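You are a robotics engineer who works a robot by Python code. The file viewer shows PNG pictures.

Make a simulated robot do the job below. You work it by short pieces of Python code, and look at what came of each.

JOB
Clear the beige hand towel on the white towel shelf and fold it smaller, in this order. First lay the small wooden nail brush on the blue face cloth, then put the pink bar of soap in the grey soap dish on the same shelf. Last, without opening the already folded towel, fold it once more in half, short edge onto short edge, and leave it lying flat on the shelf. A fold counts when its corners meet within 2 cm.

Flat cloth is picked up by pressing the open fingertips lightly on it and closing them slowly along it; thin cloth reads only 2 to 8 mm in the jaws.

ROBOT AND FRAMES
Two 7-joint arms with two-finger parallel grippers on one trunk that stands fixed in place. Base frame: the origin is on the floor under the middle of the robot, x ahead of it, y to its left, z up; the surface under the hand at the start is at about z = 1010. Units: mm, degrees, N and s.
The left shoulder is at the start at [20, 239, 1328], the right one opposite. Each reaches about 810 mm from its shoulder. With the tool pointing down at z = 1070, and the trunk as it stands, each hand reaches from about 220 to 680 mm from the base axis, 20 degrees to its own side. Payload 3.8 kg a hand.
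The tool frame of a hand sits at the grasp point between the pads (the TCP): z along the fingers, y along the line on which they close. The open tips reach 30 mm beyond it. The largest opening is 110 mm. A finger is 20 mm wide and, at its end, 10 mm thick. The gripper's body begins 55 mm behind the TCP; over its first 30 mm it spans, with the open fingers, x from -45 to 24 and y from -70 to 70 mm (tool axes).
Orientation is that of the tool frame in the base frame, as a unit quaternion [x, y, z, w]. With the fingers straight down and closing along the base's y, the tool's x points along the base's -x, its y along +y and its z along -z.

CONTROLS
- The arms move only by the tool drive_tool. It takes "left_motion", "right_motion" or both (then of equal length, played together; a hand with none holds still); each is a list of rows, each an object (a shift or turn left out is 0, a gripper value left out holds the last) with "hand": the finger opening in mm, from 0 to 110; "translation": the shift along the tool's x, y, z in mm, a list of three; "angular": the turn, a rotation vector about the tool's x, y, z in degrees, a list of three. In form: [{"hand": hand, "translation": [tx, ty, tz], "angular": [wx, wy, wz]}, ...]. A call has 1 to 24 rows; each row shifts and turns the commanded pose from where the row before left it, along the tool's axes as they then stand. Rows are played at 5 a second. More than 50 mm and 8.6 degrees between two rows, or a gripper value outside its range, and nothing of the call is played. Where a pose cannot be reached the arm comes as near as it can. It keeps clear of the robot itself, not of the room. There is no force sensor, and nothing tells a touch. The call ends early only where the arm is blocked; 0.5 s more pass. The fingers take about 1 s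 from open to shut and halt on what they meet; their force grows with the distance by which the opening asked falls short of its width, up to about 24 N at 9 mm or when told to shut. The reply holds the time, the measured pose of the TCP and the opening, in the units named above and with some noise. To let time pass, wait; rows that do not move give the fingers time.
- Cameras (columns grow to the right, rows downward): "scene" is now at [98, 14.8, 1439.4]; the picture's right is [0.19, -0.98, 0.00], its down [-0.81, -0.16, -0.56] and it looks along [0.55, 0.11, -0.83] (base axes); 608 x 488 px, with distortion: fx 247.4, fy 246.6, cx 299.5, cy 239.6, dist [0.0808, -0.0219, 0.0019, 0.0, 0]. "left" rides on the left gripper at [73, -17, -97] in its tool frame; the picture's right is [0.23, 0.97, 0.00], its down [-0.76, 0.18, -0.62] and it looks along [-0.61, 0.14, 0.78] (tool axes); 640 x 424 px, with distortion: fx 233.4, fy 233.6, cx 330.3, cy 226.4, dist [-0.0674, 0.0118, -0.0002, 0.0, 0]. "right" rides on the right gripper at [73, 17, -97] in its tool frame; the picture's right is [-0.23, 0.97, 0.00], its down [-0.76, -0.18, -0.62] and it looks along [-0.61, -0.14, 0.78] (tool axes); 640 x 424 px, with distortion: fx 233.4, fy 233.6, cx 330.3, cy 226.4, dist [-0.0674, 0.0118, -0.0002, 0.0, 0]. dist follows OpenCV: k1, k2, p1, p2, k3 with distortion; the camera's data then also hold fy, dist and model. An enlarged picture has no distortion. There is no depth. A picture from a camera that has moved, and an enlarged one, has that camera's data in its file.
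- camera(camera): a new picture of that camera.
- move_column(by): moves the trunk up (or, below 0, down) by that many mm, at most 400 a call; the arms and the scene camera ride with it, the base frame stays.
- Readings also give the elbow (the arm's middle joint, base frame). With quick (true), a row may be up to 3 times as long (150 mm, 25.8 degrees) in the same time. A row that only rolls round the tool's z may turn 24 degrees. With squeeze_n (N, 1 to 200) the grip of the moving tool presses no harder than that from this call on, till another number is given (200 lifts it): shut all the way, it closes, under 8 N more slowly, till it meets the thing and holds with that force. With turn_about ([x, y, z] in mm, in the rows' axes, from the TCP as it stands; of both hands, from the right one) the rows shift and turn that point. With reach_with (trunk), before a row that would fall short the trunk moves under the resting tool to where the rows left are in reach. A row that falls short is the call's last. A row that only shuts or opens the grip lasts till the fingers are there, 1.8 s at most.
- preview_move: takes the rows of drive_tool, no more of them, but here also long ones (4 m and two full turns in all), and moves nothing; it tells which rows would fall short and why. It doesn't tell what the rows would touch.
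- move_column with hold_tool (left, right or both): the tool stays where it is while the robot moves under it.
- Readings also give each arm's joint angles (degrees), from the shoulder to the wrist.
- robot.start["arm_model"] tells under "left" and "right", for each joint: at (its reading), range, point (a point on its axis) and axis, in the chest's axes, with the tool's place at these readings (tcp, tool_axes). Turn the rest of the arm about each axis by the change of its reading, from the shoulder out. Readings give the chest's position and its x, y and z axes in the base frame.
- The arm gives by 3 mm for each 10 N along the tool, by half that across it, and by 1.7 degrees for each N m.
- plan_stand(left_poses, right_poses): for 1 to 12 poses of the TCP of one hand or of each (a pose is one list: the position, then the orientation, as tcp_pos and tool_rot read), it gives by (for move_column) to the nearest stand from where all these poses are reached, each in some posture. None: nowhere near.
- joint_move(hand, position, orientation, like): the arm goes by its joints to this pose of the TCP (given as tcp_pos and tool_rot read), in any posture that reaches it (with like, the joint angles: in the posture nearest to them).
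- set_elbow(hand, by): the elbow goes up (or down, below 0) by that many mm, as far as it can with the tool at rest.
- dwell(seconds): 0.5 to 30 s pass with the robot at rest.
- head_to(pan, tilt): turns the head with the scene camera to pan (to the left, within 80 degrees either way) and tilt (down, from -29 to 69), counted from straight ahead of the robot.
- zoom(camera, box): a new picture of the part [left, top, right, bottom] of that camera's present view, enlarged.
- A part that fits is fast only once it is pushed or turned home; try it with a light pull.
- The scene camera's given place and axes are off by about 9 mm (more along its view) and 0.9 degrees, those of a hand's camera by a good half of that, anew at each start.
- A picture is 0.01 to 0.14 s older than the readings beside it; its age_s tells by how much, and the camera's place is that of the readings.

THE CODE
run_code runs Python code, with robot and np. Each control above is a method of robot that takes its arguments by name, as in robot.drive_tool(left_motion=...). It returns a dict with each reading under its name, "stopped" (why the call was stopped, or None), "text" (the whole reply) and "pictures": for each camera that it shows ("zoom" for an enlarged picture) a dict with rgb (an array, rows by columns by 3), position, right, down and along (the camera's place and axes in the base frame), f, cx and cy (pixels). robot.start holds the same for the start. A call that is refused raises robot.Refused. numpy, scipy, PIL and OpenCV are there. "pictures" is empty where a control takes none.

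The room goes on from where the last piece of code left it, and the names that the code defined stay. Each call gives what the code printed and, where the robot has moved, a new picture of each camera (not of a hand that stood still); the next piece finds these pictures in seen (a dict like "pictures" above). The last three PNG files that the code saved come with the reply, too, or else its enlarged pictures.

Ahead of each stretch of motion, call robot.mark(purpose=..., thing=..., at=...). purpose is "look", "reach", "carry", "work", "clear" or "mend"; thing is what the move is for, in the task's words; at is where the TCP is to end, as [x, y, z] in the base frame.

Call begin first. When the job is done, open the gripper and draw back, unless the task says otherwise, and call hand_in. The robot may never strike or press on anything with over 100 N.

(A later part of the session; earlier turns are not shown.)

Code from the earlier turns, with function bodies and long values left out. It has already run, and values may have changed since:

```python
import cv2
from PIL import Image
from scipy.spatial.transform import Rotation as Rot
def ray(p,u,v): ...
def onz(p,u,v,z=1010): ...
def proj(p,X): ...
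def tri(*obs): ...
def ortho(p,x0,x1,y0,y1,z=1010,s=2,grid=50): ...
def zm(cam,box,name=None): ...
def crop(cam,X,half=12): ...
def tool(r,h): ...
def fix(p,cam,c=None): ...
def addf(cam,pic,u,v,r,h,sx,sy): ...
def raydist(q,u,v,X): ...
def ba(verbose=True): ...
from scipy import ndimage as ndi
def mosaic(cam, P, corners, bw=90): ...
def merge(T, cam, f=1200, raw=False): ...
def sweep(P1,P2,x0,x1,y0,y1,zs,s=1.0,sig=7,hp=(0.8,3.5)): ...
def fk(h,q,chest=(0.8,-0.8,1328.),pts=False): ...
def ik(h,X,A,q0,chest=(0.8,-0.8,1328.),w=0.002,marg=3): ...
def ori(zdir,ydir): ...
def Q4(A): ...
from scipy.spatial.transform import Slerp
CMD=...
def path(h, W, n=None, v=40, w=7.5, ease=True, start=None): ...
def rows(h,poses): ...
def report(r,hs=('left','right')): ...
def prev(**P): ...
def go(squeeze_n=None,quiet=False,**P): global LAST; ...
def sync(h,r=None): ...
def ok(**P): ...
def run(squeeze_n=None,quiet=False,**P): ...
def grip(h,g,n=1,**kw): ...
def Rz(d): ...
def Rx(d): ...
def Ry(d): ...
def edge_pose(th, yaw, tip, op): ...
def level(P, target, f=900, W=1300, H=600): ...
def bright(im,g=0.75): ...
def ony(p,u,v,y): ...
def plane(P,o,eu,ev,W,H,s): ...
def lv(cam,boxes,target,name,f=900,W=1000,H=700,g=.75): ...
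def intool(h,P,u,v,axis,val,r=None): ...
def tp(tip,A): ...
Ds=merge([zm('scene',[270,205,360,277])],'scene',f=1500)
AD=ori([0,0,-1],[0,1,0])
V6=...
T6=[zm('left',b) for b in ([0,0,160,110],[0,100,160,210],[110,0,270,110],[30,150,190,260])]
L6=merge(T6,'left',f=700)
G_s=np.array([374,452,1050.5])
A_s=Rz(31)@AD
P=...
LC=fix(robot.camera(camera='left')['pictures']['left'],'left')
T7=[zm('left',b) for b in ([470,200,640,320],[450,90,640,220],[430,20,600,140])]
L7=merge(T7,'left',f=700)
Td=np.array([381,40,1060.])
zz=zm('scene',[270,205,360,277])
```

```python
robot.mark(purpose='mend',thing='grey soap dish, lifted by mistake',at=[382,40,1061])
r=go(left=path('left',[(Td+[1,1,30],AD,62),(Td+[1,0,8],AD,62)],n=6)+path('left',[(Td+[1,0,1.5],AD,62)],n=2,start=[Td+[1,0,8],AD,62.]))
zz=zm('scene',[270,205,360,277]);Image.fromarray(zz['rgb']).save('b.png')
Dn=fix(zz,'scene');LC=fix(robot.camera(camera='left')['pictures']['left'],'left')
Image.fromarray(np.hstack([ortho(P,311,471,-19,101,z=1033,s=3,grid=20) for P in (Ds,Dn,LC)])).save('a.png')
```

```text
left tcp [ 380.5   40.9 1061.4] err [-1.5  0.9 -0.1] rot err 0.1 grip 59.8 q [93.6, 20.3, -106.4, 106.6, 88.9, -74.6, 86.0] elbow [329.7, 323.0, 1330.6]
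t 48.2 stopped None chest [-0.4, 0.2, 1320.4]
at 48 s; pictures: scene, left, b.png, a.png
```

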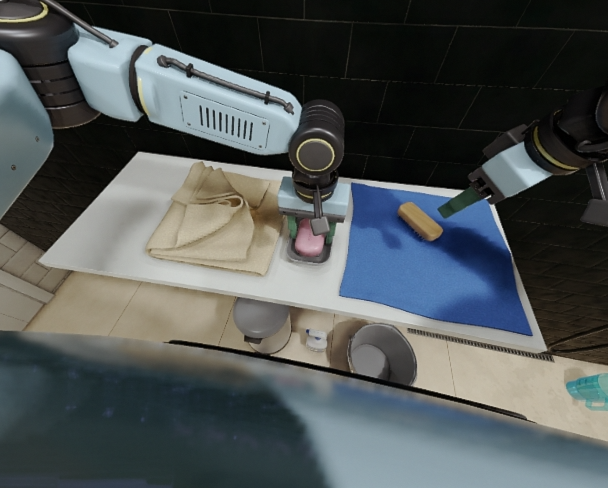

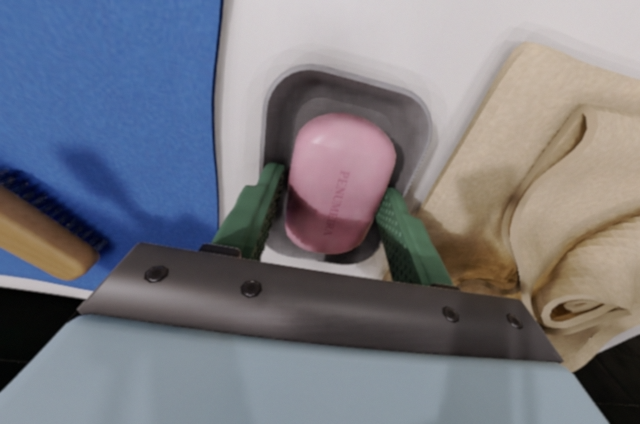

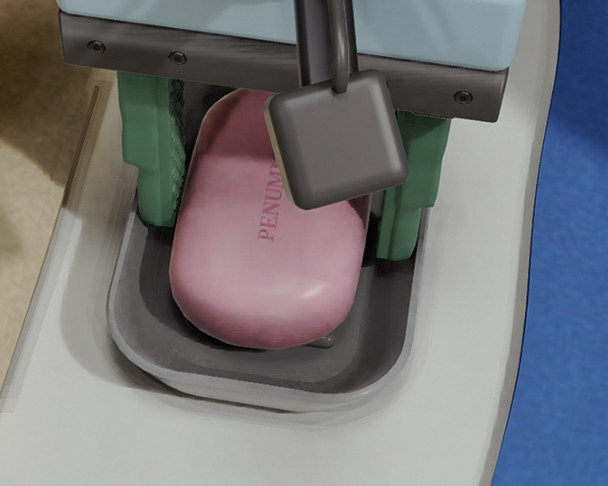

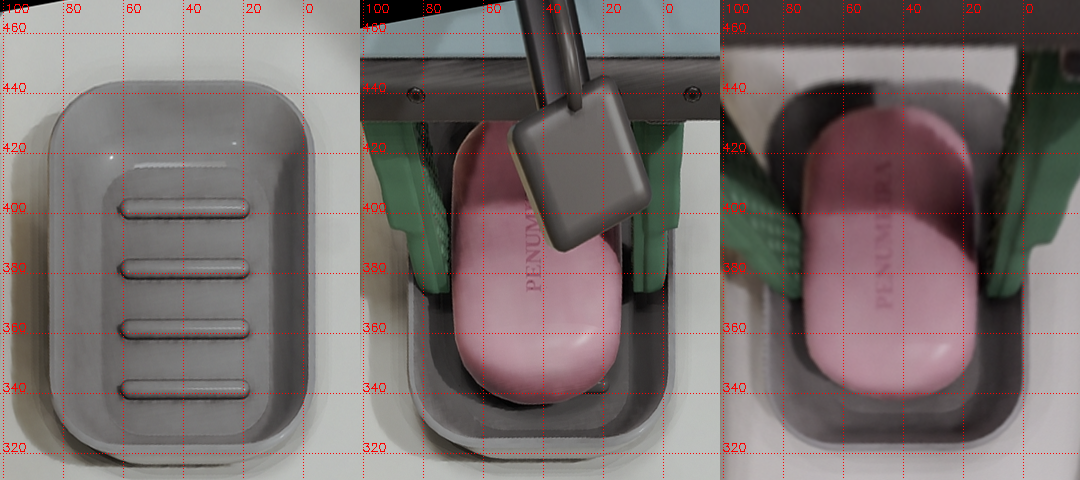

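```python
robot.mark(purpose='clear',thing='pink bar of soap in the grey soap dish',at=[382,40,1135])
p=CMD['left'][0]
r=go(left=[[p,AD,56.5],[p,AD,56.5]])
r=go(left=path('left',[(p+[0,0,12],AD,56.5)],n=3))
zz=zm('scene',[270,205,360,277]);Dn=fix(zz,'scene');LC=fix(robot.camera(camera='left')['pictures']['left'],'left')
Image.fromarray(np.hstack([ortho(P,311,471,-19,101,z=1033,s=3,grid=20) for P in (Ds,Dn,LC)])).save('a.png')
```

```text
left tcp [ 382.6   40.1 1061.7] err [0.6 0.1 0.2] rot err 0.1 grip 56.8 q [93.7, 20.3, -106.3, 106.6, 89.0, -74.7, 86.0] elbow [329.7, 323.0, 1330.6]
t 49.0 stopped None chest [-0.6, 0.1, 1320.4]
left tcp [ 379.8   41.3 1074.5] err [-2.2  1.3  1. ] rot err 0.2 grip 56.8 q [94.7, 20.6, -105.3, 107.2, 90.2, -75.8, 86.0] elbow [333.1, 326.8, 1338.3]
t 50.1 stopped None chest [-0.6, 0.1, 1320.4]
at 50 s; pictures: scene, left, a.png
```

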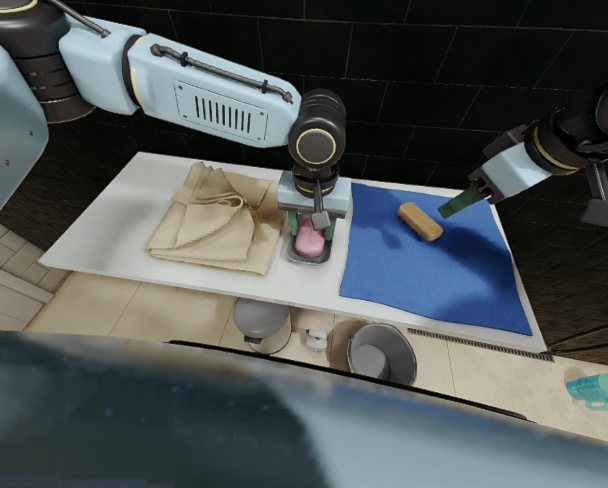

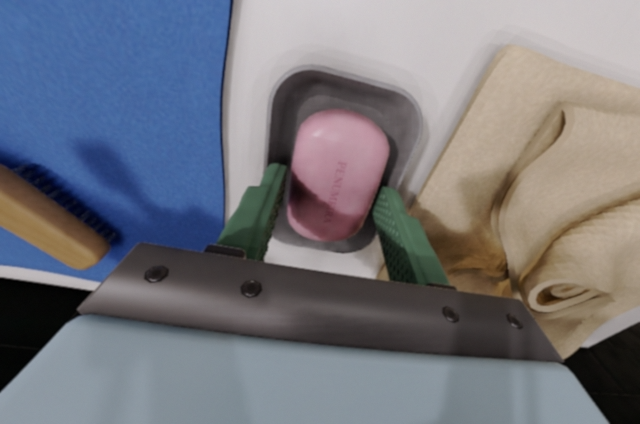

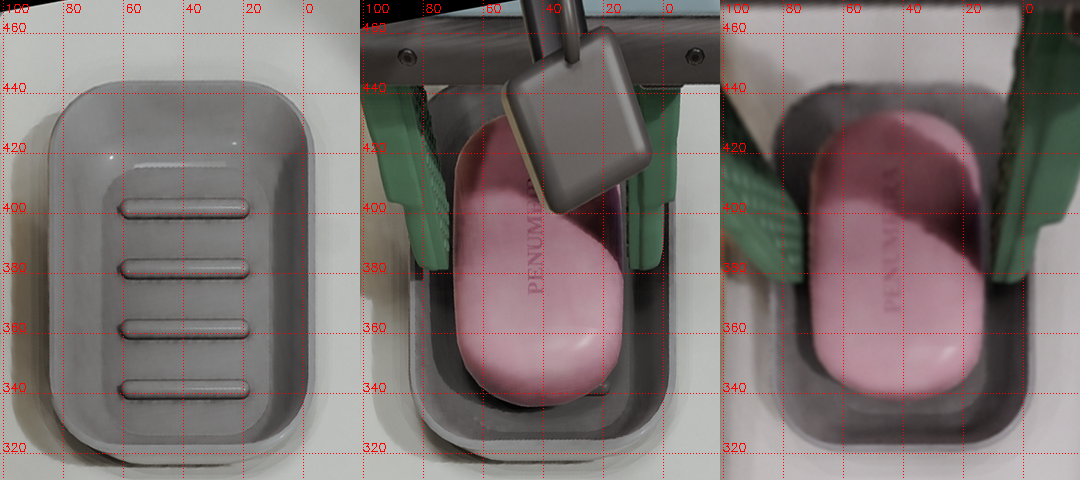

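```python
K={'L4 far':[(V6,466,323),(L6,523,337),(L7,735,865)],'L3 far':[(V6,565,375),(L6,203,102),(L7,610,832)],'L2 far':[(V6,610,363),(L6,35,74),(L7,575,865)],
'near outer':[(V6,537,397),(L7,690,828)],'inner near':[(V6,748,915),(L7,388,265)],'h4':[(V6,748,155),(L6,188,695)],'h3':[(V6,790,200),(L6,95,615)],
'L3 mouth top':[(V6,860,442),(L7,335,888)],'L3 mouth low':[(V6,850,528),(L7,335,808)],'L4 curl':[(V6,805,478),(L7,368,840)],'right near':[(V6,850,1090),(L7,222,100)]}
for k,o in K.items(): print(k,tri(*o))
for n,(u,v,z) in {'L1 far':(1136,433,1036),'L1 valley':(960,572,1033),'h2':(843,232,1055),'near hinge':(365,628,1048),'fold near':(195,590,1025),'L2 edge':(908,520,1060)}.items(): print(n,onz(V6,u,v,z))
Image.fromarray(ortho(V6,261,581,81,401,z=1050,s=3.4,grid=20)).save('a.png')
```

```text
L4 far (array([ 406. ,  340.1, 1062.7]), [1.0, 0.8, 0.8])
L3 far (array([ 405.8,  298.5, 1061.8]), [2.1, 0.4, 1.8])
L2 far (array([ 413.3,  287. , 1068.7]), [1.6, 0.3, 1.4])
near outer (array([ 391. ,  295.1, 1069.4]), [1.0, 1.0])
inner near (array([ 305. ,  150.9, 1036.6]), [1.3, 1.3])
h4 (array([ 518.6,  314.4, 1074.1]), [0.5, 0.5])
h3 (array([ 515.7,  294.3, 1067.5]), [0.1, 0.1])
L3 mouth top (array([ 418.9,  201.5, 1085.1]), [0.9, 0.9])
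L3 mouth low (array([ 398.1,  188.6, 1078.3]), [0.7, 0.7])
L4 curl (array([ 409.1,  211.1, 1074.6]), [0.8, 0.8])
right near (array([ 289. ,  108.6, 1026.4]), [1.2, 1.2])
L1 far [ 522.   162.3 1036. ]
L1 valley [ 440.1  174.6 1033. ]
h2 [ 526.4  279.3 1055. ]
near hinge [ 306.1  285.4 1048. ]
fold near [ 296.7  350.9 1025. ]
L2 edge [ 425.1  186.2 1060. ]
at 50 s; pictures: a.png
```

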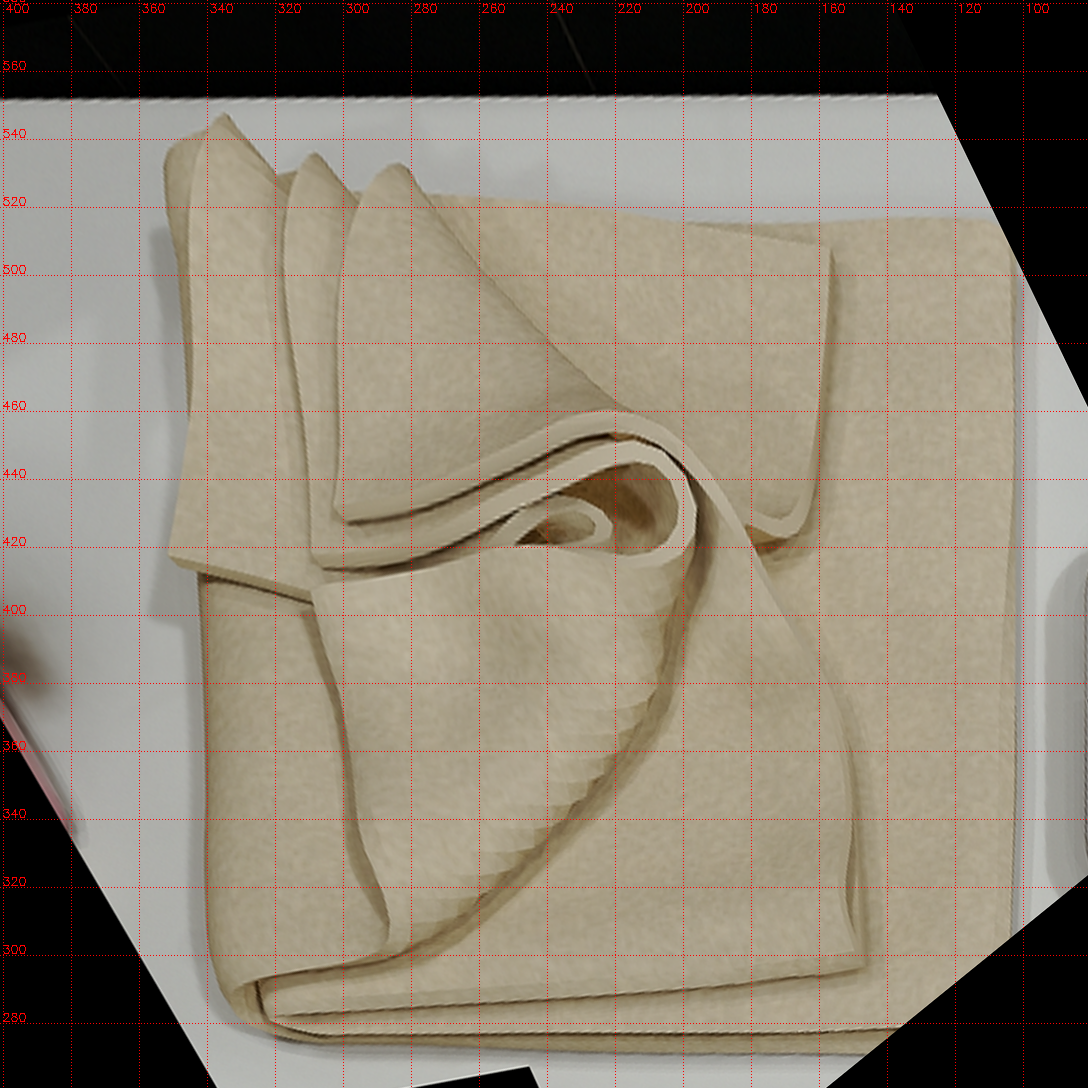

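```python
def scoop(az,th,tip,op,flip=False):
    # hand pointing along azimuth az (deg, from +x), th below level; tip = inner tip line of the lower finger
    a,t=np.radians(az),np.radians(th);hdir=np.array([np.cos(a),np.sin(a),0])
    z=hdir*np.cos(t)-np.array([0,0,np.sin(t)]);low=-hdir*np.sin(t)-np.array([0,0,np.cos(t)])
    A=ori(z,-low if flip else low)
    return np.array(tip,float)-30*z-low*op/2,A
p1,A1=scoop(-90,48,[368,322,1078],40)
c=CMD['left'][0]
P=path('left',[(c+[0,2,35],AD,60),(np.array([376,130,1160.]),Rx(-10)@AD,54),(np.array([370,270,1155.]),Rx(-33)@AD,44),(p1,A1,40)],v=38)
print(len(P),p1)
robot.mark(purpose='mend',thing='near dog-ear of the beige hand towel',at=scoop(-90,48,[368,285,1058],40)[0].tolist())
r=run(left=P)
M8=merge([zm('left',b) for b in ([200,130,360,240],[320,130,480,240],[200,40,360,150],[320,40,480,150],[260,0,420,80])],'left',f=800)
V8=level(M8,[375,295,1060],f=800,W=1200,H=800);Image.fromarray(bright(V8['rgb'],.75)).save('a.png')
S8=lv('scene',([140,170,220,234],[140,205,220,269]),[380,295,1060],'b.png',f=2600,W=1000,H=800,g=.9)
```

```text
12 [ 368.   327.2 1113.7]
left tcp [ 365.9  327.3 1113.6] err [-2.1  0.1 -0.1] rot err 0.2 grip 41.0 q [80.7, 82.4, -93.2, 107.4, 127.0, -64.4, 11.5] elbow [90.5, 553.7, 1318.7]
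t 52.8 stopped None chest [-0.7, 0.0, 1330.2]
at 53 s; pictures: scene, left, a.png, b.png
```

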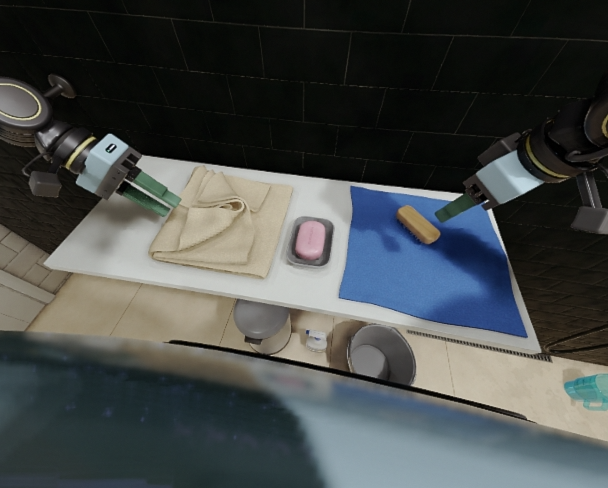

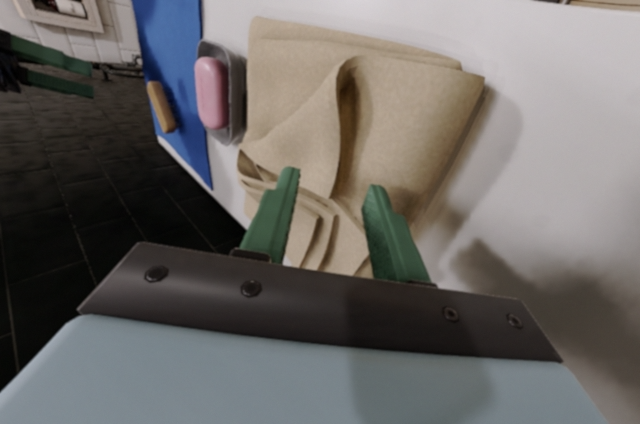

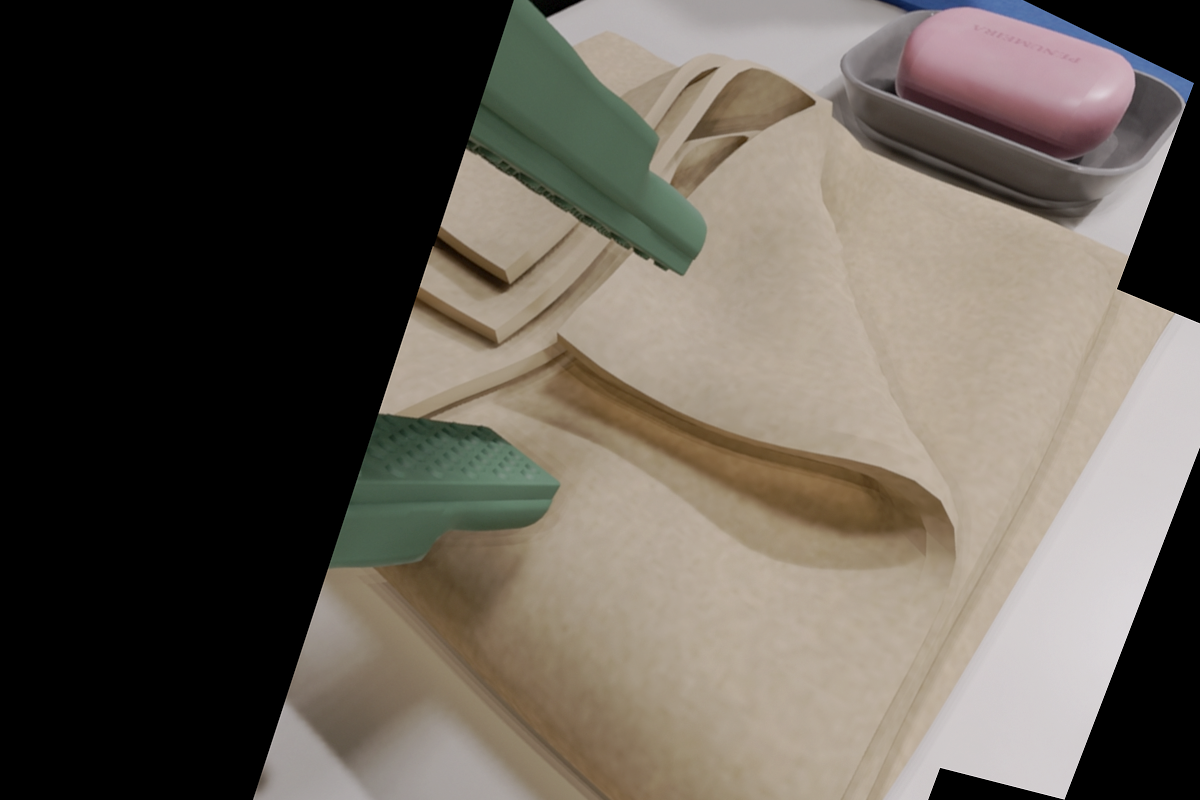

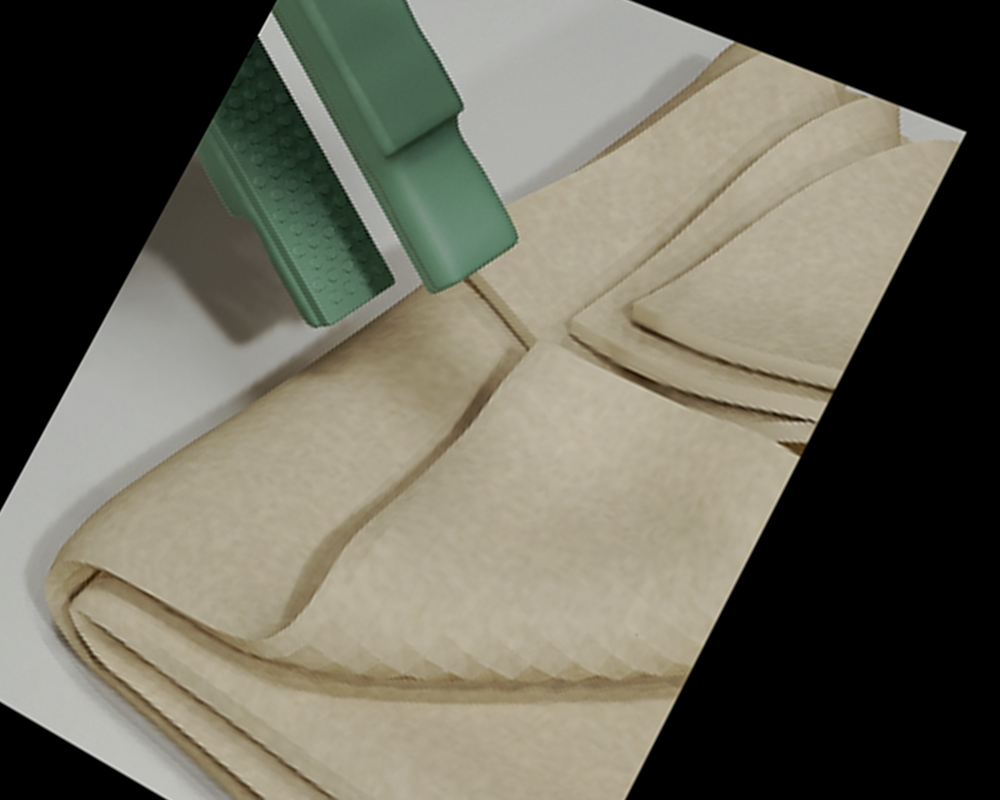

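```python
print('corner',tri((V8,558,336),(S8,535,343)))
def curve_tri(P1,pts1,P2,poly2):
    poly=np.array(poly2,float);d=np.r_[0,np.cumsum(np.linalg.norm(np.diff(poly,axis=0),axis=1))];t=np.linspace(0,d[-1],150)
    pp=np.stack([np.interp(t,d,poly[:,i]) for i in (0,1)],1)
    for u,v in pts1:
        o,r=ray(P1,u,v);best=None
        for a,b in pp:
            o2,r2=ray(P2,a,b);n=np.cross(r,r2);e=abs((o2-o)@n)/np.linalg.norm(n)
            if best is None or e<best[0]: best=(e,a,b)
        print((u,v),tri((P1,u,v),(P2,best[1],best[2])))
curve_tri(V8,[(600,365),(650,395),(700,420),(780,447),(870,465)],S8,[(535,343),(490,400),(440,455),(390,505),(350,540),(320,585),(295,620),(265,640)])
def hmap(P1,P2,x0,x1,y0,y1,zs,name,step=15,sig=4,sc=5,thr=.3):
    V=sweep(P1,P2,x0,x1,y0,y1,zs,sig=sig);V=ndi.gaussian_filter(V,(0.7,2,2));H=zs[V.argmax(0)];Q=V.max(0)
    col=cv2.applyColorMap(np.clip((H-zs[0])*255/(zs[-1]-zs[0]),0,255).astype('u1'),cv2.COLORMAP_TURBO)[...,::-1].copy();col[Q<thr]=0
    col=cv2.resize(col,None,fx=sc,fy=sc,interpolation=cv2.INTER_NEAREST)
    for x in range(x0+10,x1-5,step):
        cv2.putText(col,str(x),(0,(x1-x)*sc+4),0,.4,(255,0,255),1)
        for y in range(y0+10,y1-8,step):
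            i,j=x1-x,y1-y
            if Q[i,j]>thr: cv2.putText(col,str(int(H[i,j]-1010)),(j*sc-8,i*sc+4),0,.45,(0,0,0),1)
    for y in range(y0+10,y1-8,step): cv2.putText(col,str(y),((y1-y)*sc-10,12),0,.4,(255,0,255),1)
    Image.fromarray(col).save(name);return H,Q
_=hmap(M8,V6,280,440,200,360,np.arange(1025,1090,1.),'a.png',step=10)
```

```text
corner (array([ 389.1,  294. , 1070.7]), [0.7, 0.7])
(600, 365) (array([ 377.3,  292.3, 1067.5]), [0.1, 0.1])
(650, 395) (array([ 364.8,  290.3, 1065.8]), [0.1, 0.1])
(700, 420) (array([ 352.9,  288.1, 1065.2]), [0.1, 0.1])
(780, 447) (array([ 335.9,  284. , 1067.2]), [0.1, 0.1])
(870, 465) (array([ 319.5,  279. , 1071.3]), [0.1, 0.1])
at 53 s; pictures: a.png
```

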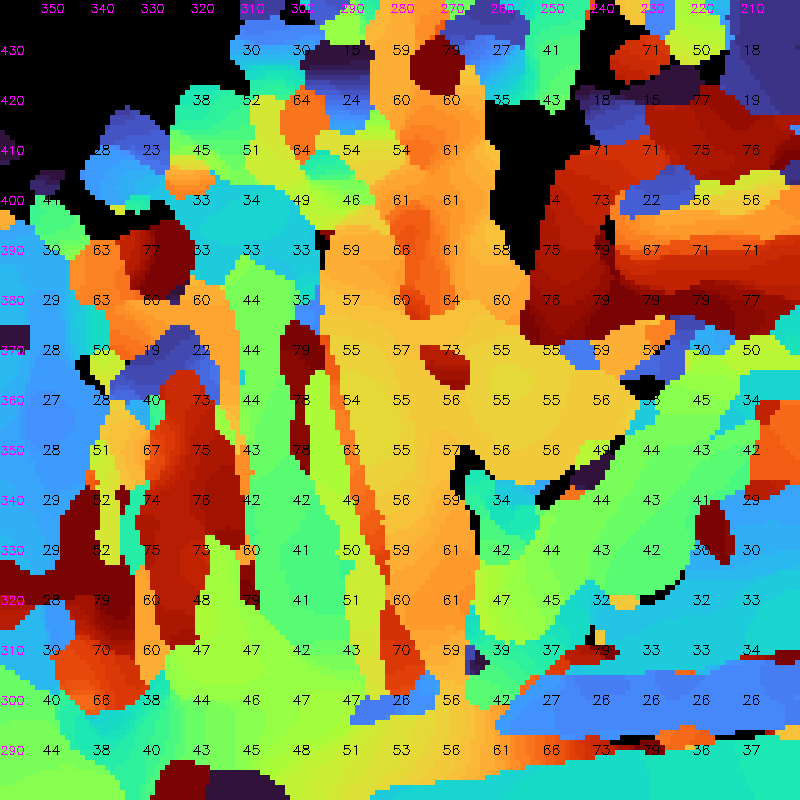

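```python
pa,Aa=scoop(-85,50,[370,304,1059],34)
pb,Ab=scoop(-85,50,[372,277,1058],34)
P=path('left',[(pa,Aa,34)],n=4);P+=path('left',[(pb,Ab,34)],n=5,start=P[-1])
r=run(left=P)
zz=zm('left',[250,110,430,240]);Image.fromarray(bright(zz['rgb'],.7)).save('a.png')
S9=lv('scene',([140,170,220,234],[140,205,220,269]),[380,285,1060],'b.png',f=2600,W=1000,H=800,g=.9)
```

```text
left tcp [ 369.4  282.1 1091.3] err [-2.1 -1.1 -0.6] rot err 0.3 grip 34.0 q [78.6, 78.8, -94.3, 113.5, 118.6, -54.6, 24.6] elbow [109.1, 547.5, 1309.3]
t 54.9 stopped None chest [-0.5, 0.0, 1330.2]
at 55 s; pictures: scene, left, a.png, b.png
```

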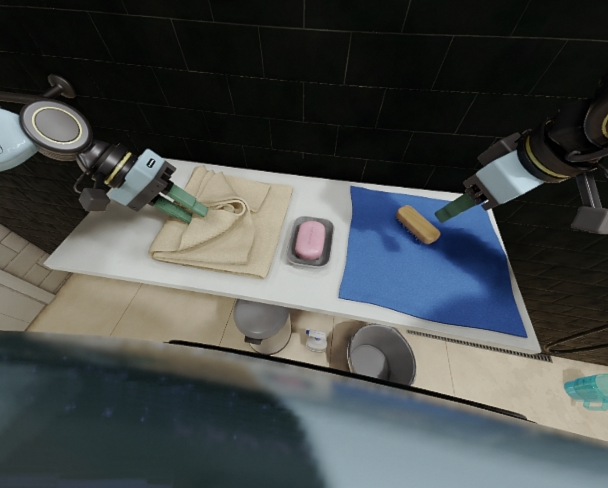

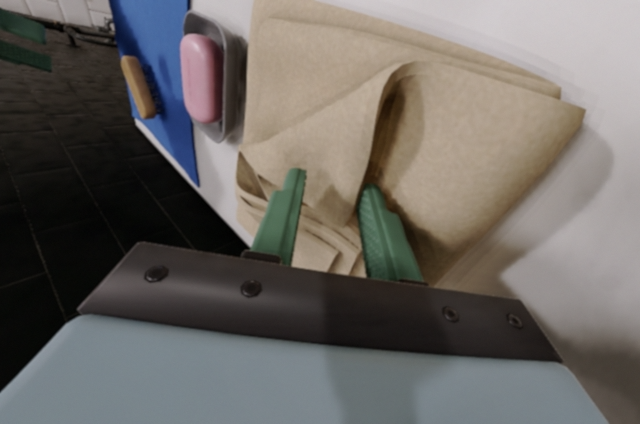

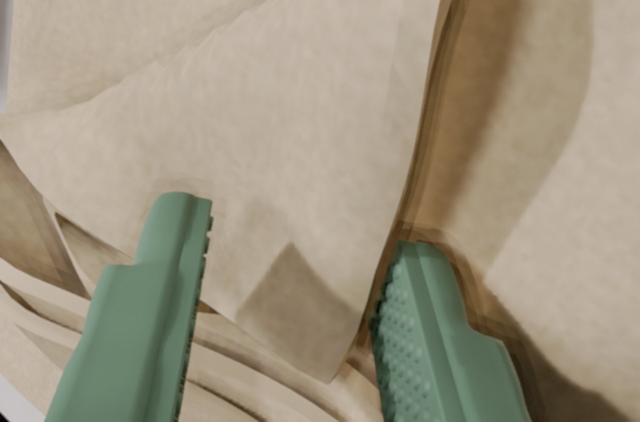

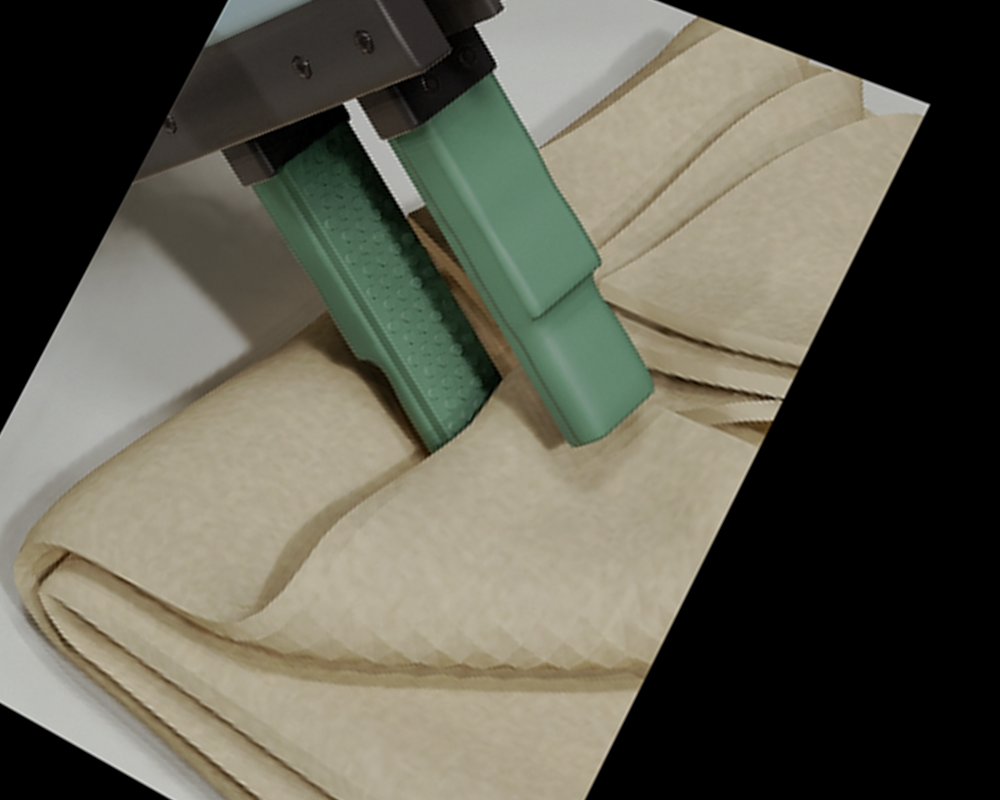

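```python
P=[]
for th,y,z,op in ((56,276,1057,38),(62,276,1056.5,42),(66,275,1056,42),(66,273,1056,36),(65,271,1056,30),(64,269,1056.5,24),(62,267,1057,18),(60,266,1058,12)):
    p,A=scoop(-85,th,[372,y,z],op);P.append([p,A,op])
P+=[[p,A,0]]*3
r=run(left=P,squeeze_n=16)
zz=zm('left',[250,110,430,240]);Image.fromarray(bright(zz['rgb'],.7)).save('a.png')
S9=lv('scene',([140,170,220,234],[140,205,220,269]),[380,285,1060],'b.png',f=2600,W=1000,H=800,g=.9)
```

```text
left tcp [ 371.6  276.2 1087.9] err [0.5 0.4 0.9] rot err 0.4 grip 9.9 q [85.3, 75.6, -98.8, 117.1, 106.2, -58.2, 38.3] elbow [130.6, 542.8, 1316.0]
t 57.9 stopped None chest [-1.1, -0.2, 1328.8]
at 58 s; pictures: scene, left, a.png, b.png
```

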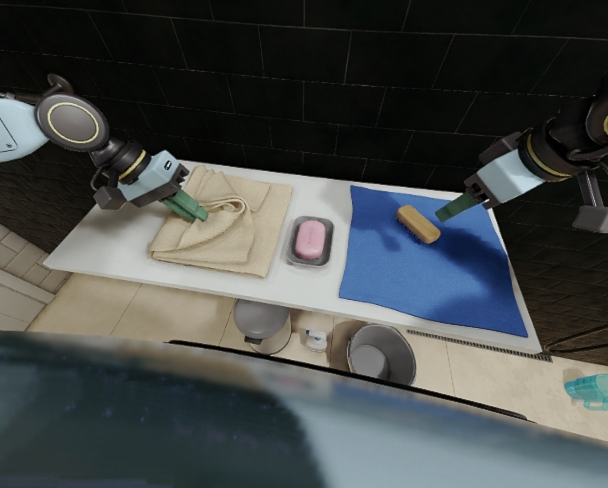

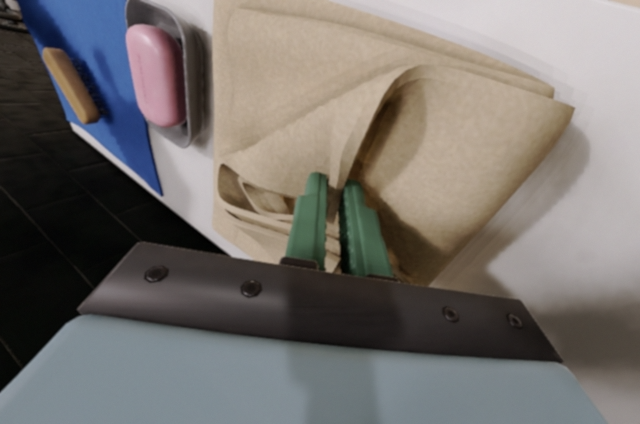

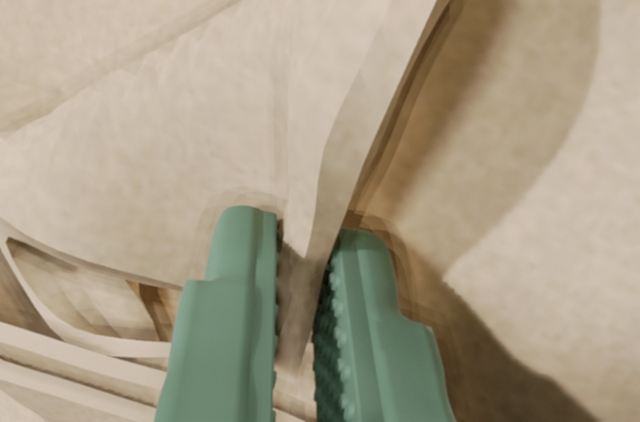

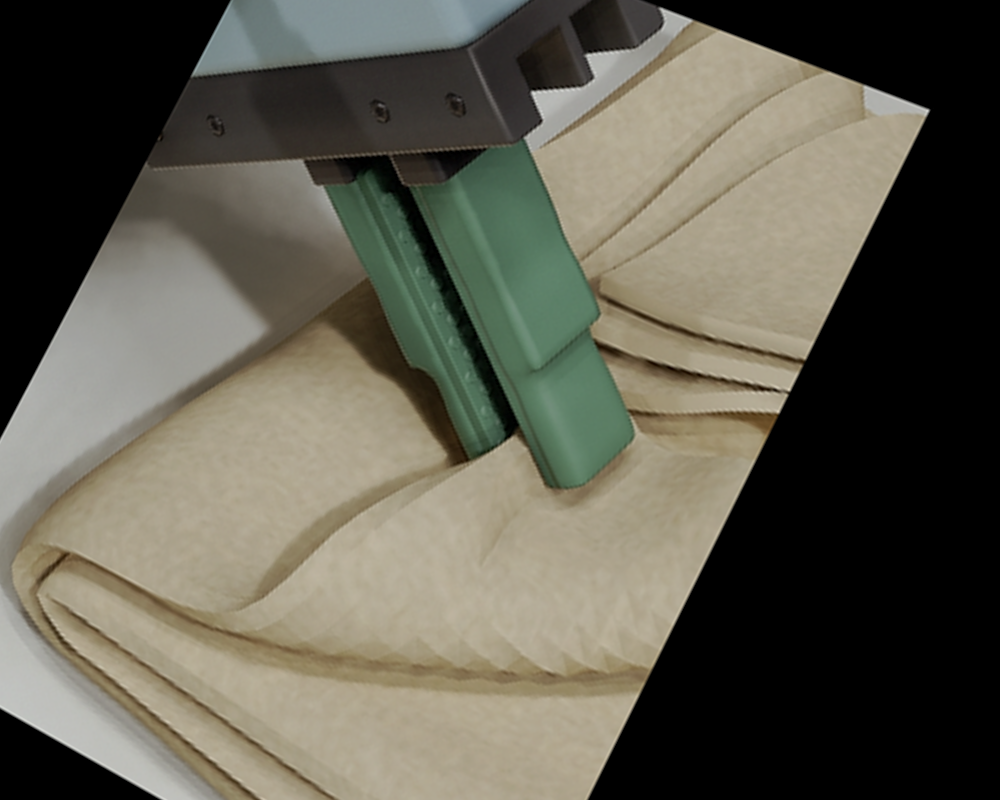

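```python
Ac=CMD['left'][1].copy();print(CMD['left'][0]+30*Ac[:,2])
def down(yaw,lean_az=0,lean=0):
    a=np.radians(lean_az);ax=np.array([np.sin(a),-np.cos(a),0])
    return Rot.from_rotvec(ax*np.radians(lean)).as_matrix()@Rz(yaw)@AD
print(down(0,0,20)[:,2])
Ae=down(-55,20,18);sl=Slerp([0,1],Rot.from_matrix([Ac,Ae]))
W=[(tp(t,sl(f).as_matrix()),sl(f).as_matrix(),0) for t,f in (([360,252,1084],.15),([340,232,1100],.45),([316,208,1092],.8),([303,195,1076],1))]
P=path('left',W,v=16,w=6.5);print(len(P))
robot.mark(purpose='mend',thing='near dog-ear of the beige hand towel',at=W[-1][0].tolist())
r=run(left=P)
S9=lv('scene',([140,150,240,230],[140,205,240,285],[200,150,300,230],[200,205,300,285]),[390,240,1050],'b.png',f=1800,W=1200,H=950,g=.9)
```

```text
[ 372.5  260.8 1061. ]
[ 0.3  0.  -0.9]
15
PREVIEW: left hand would fall short: row 13, 14, 15 (row 13: joint 4 at its end (1 is at the shoulder); short by 6.0 mm and 3.0 degrees; the last pose is in reach with the trunk moved by 100.0 mm; with reach_with the robot looks for a place from which the rows are in reach)
Traceback (most recent call last):
  File "code44", line 11, in <module>
    r=run(left=P)
  File "code12", line 11, in run
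    assert ok(**P),'not in reach'
           ~~^^^^^
AssertionError: not in reach
at 58 s; pictures: scene
```

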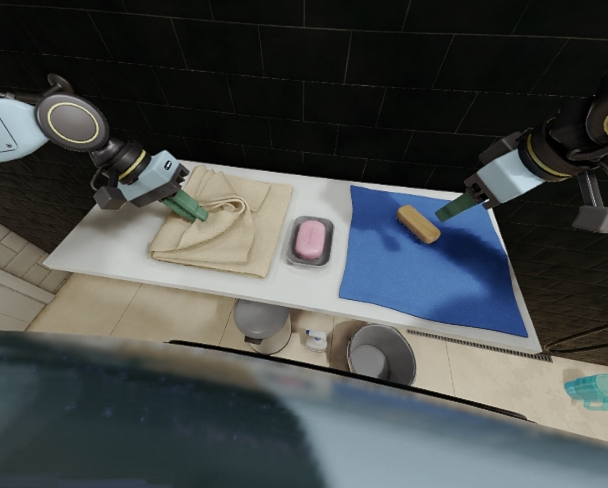

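```python
for yaw,az,ln in ((-55,30,8),(-55,50,8),(-50,0,0)):
    Ae=down(yaw,az,ln);sl=Slerp([0,1],Rot.from_matrix([Ac,Ae]))
    W=[(tp(t,sl(f).as_matrix()),sl(f).as_matrix(),0) for t,f in (([360,252,1084],.15),([340,232,1098],.45),([316,208,1090],.8),([303,195,1074],1))]
    P=path('left',W,v=16,w=6.5)
    if ok(left=P+path('left',[(tp([294,140,1056],Ae),None,None)],start=P[-1])): print(yaw,az,ln,len(P));break
robot.mark(purpose='mend',thing='near dog-ear of the beige hand towel',at=W[-1][0].tolist())
r=run(left=P)
S9=lv('scene',([140,150,240,230],[140,205,240,285],[200,150,300,230],[200,205,300,285]),[390,240,1050],'b.png',f=1800,W=1200,H=950,g=.9)
```

```text
-55 30 8 15
left tcp [ 298.5  193.2 1104.5] err [-0.9  0.3  0.8] rot err 0.3 grip 5.3 q [95.1, 51.4, -103.6, 140.7, 77.7, -85.6, 35.3] elbow [242.0, 474.3, 1340.2]
t 61.4 stopped None chest [1.1, 0.1, 1327.8]
at 61 s; pictures: scene, left, b.png
```

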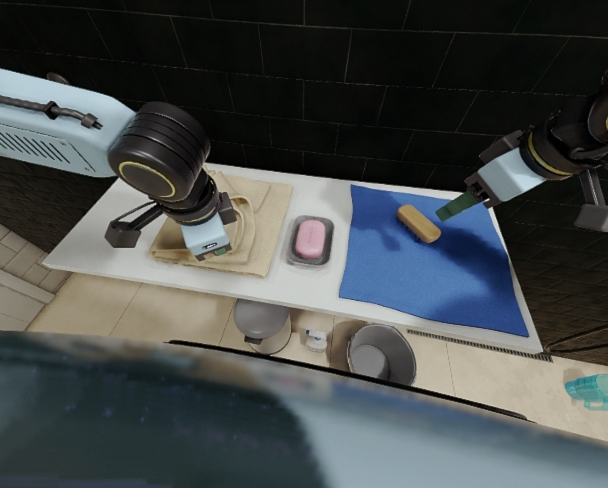

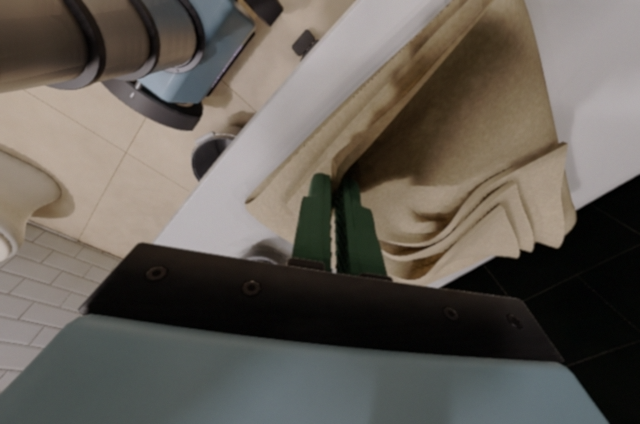

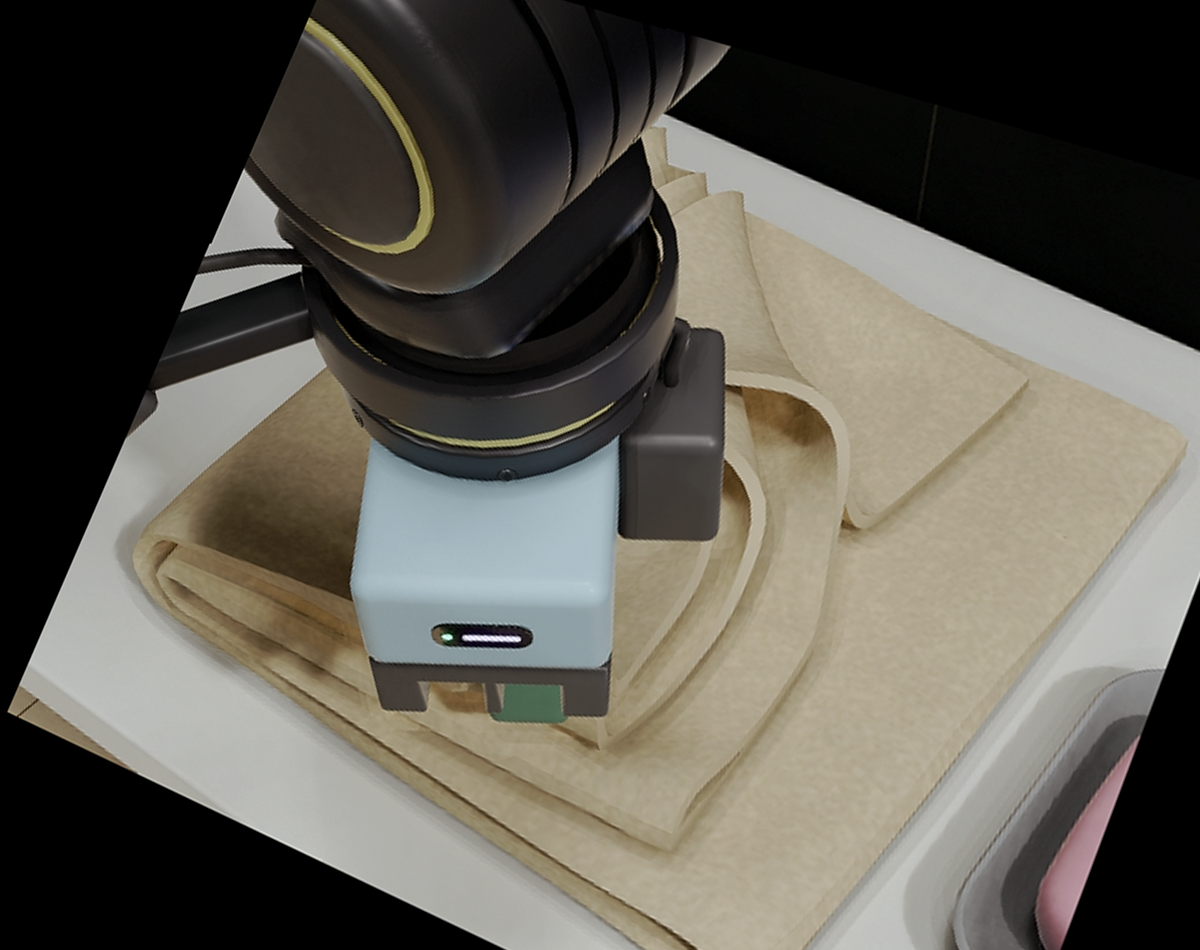

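```python
print('inner near',onz(S9,675,843,1036),'L1 far',onz(S9,1027,378,1036),'outer',onz(S9,603,745,1072))
robot.mark(purpose='work',thing='fold the beige hand towel: near corner',at=tp([295,145,1060],Ae).tolist())
r=run(left=path('left',[(tp([298,168,1066],Ae),None,None)],n=5))
S10=lv('scene',([140,150,240,230],[140,205,240,285],[200,150,300,230],[200,205,300,285]),[390,240,1050],'b.png',f=1800,W=1200,H=950,g=.9)
```

```text
inner near [ 306.7  150.6 1036. ] L1 far [ 522.2  162.7 1036. ] outer [ 300.1  169.6 1072. ]
left tcp [ 294.2  166.6 1097. ] err [-0.2  0.7  1.3] rot err 0.3 grip 5.3 q [94.5, 45.2, -104.5, 139.9, 76.9, -85.0, 40.8] elbow [266.9, 445.5, 1339.6]
t 62.7 stopped None chest [1.1, -0.2, 1327.9]
at 63 s; pictures: scene, left, b.png
```

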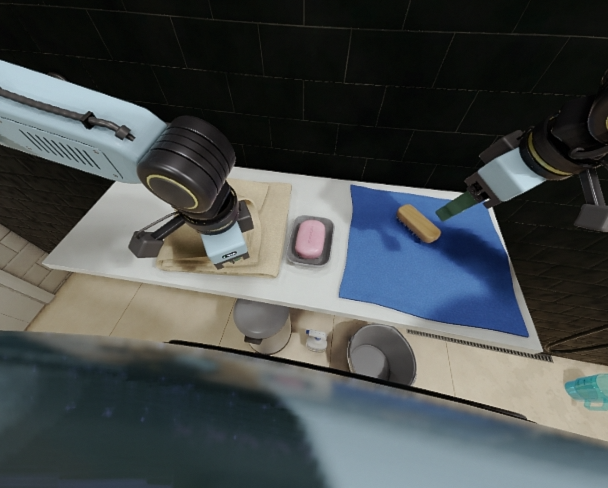

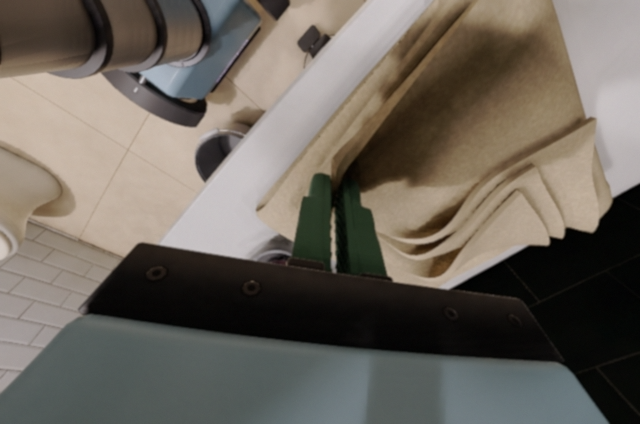

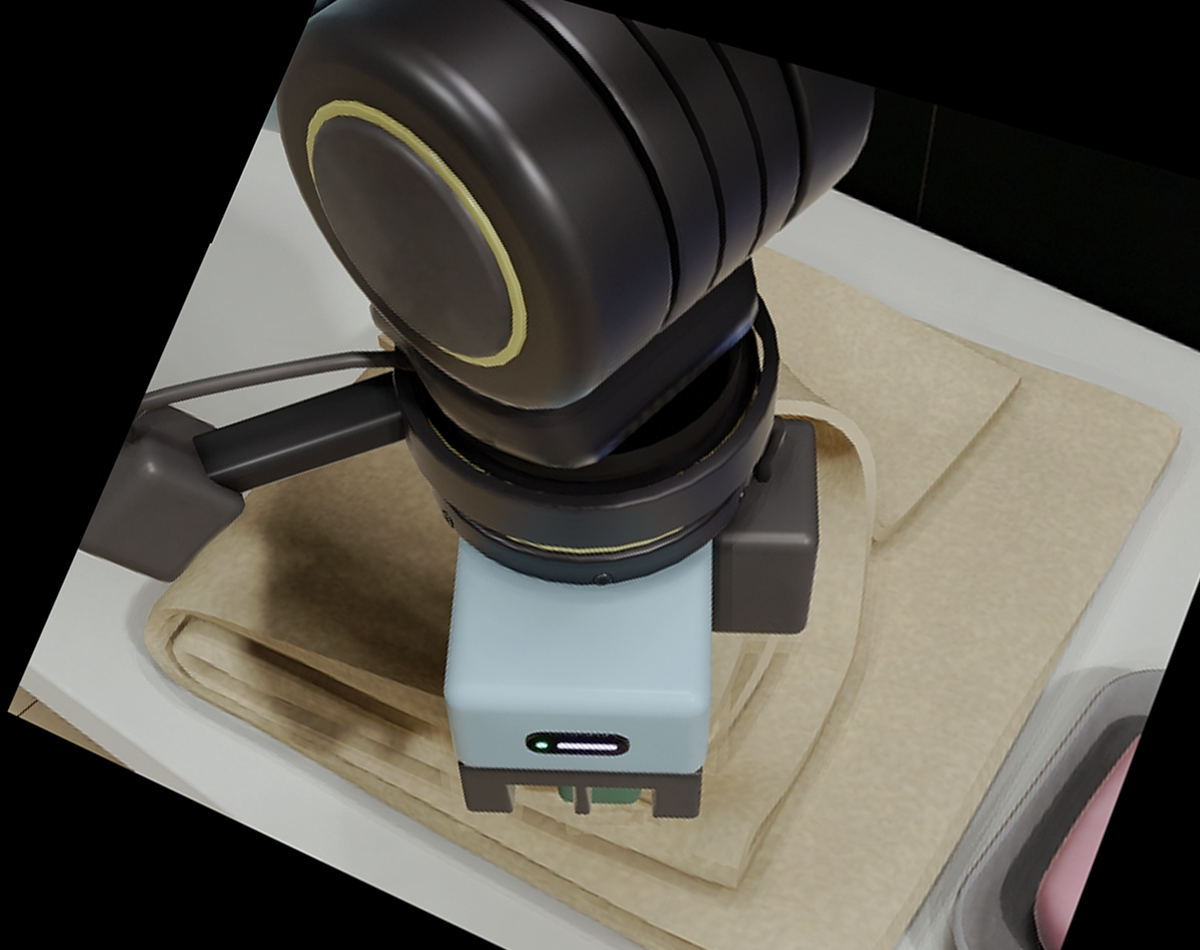

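```python
S11=merge([zm('scene',b) for b in ([140,150,240,230],[140,210,240,290],[220,150,320,230],[220,210,320,290])],'scene',f=1500)
Image.fromarray(ortho(S11,241,581,61,401,z=1030,s=3,grid=20)).save('a.png')
M9=merge([zm('left',b) for b in ([230,130,390,240],[330,150,490,290],[460,90,620,260],[330,0,560,150])],'left',f=700)
Image.fromarray(bright(M9['rgb'],.6)).save('b.png')
```

```text
at 63 s; pictures: a.png, b.png
```

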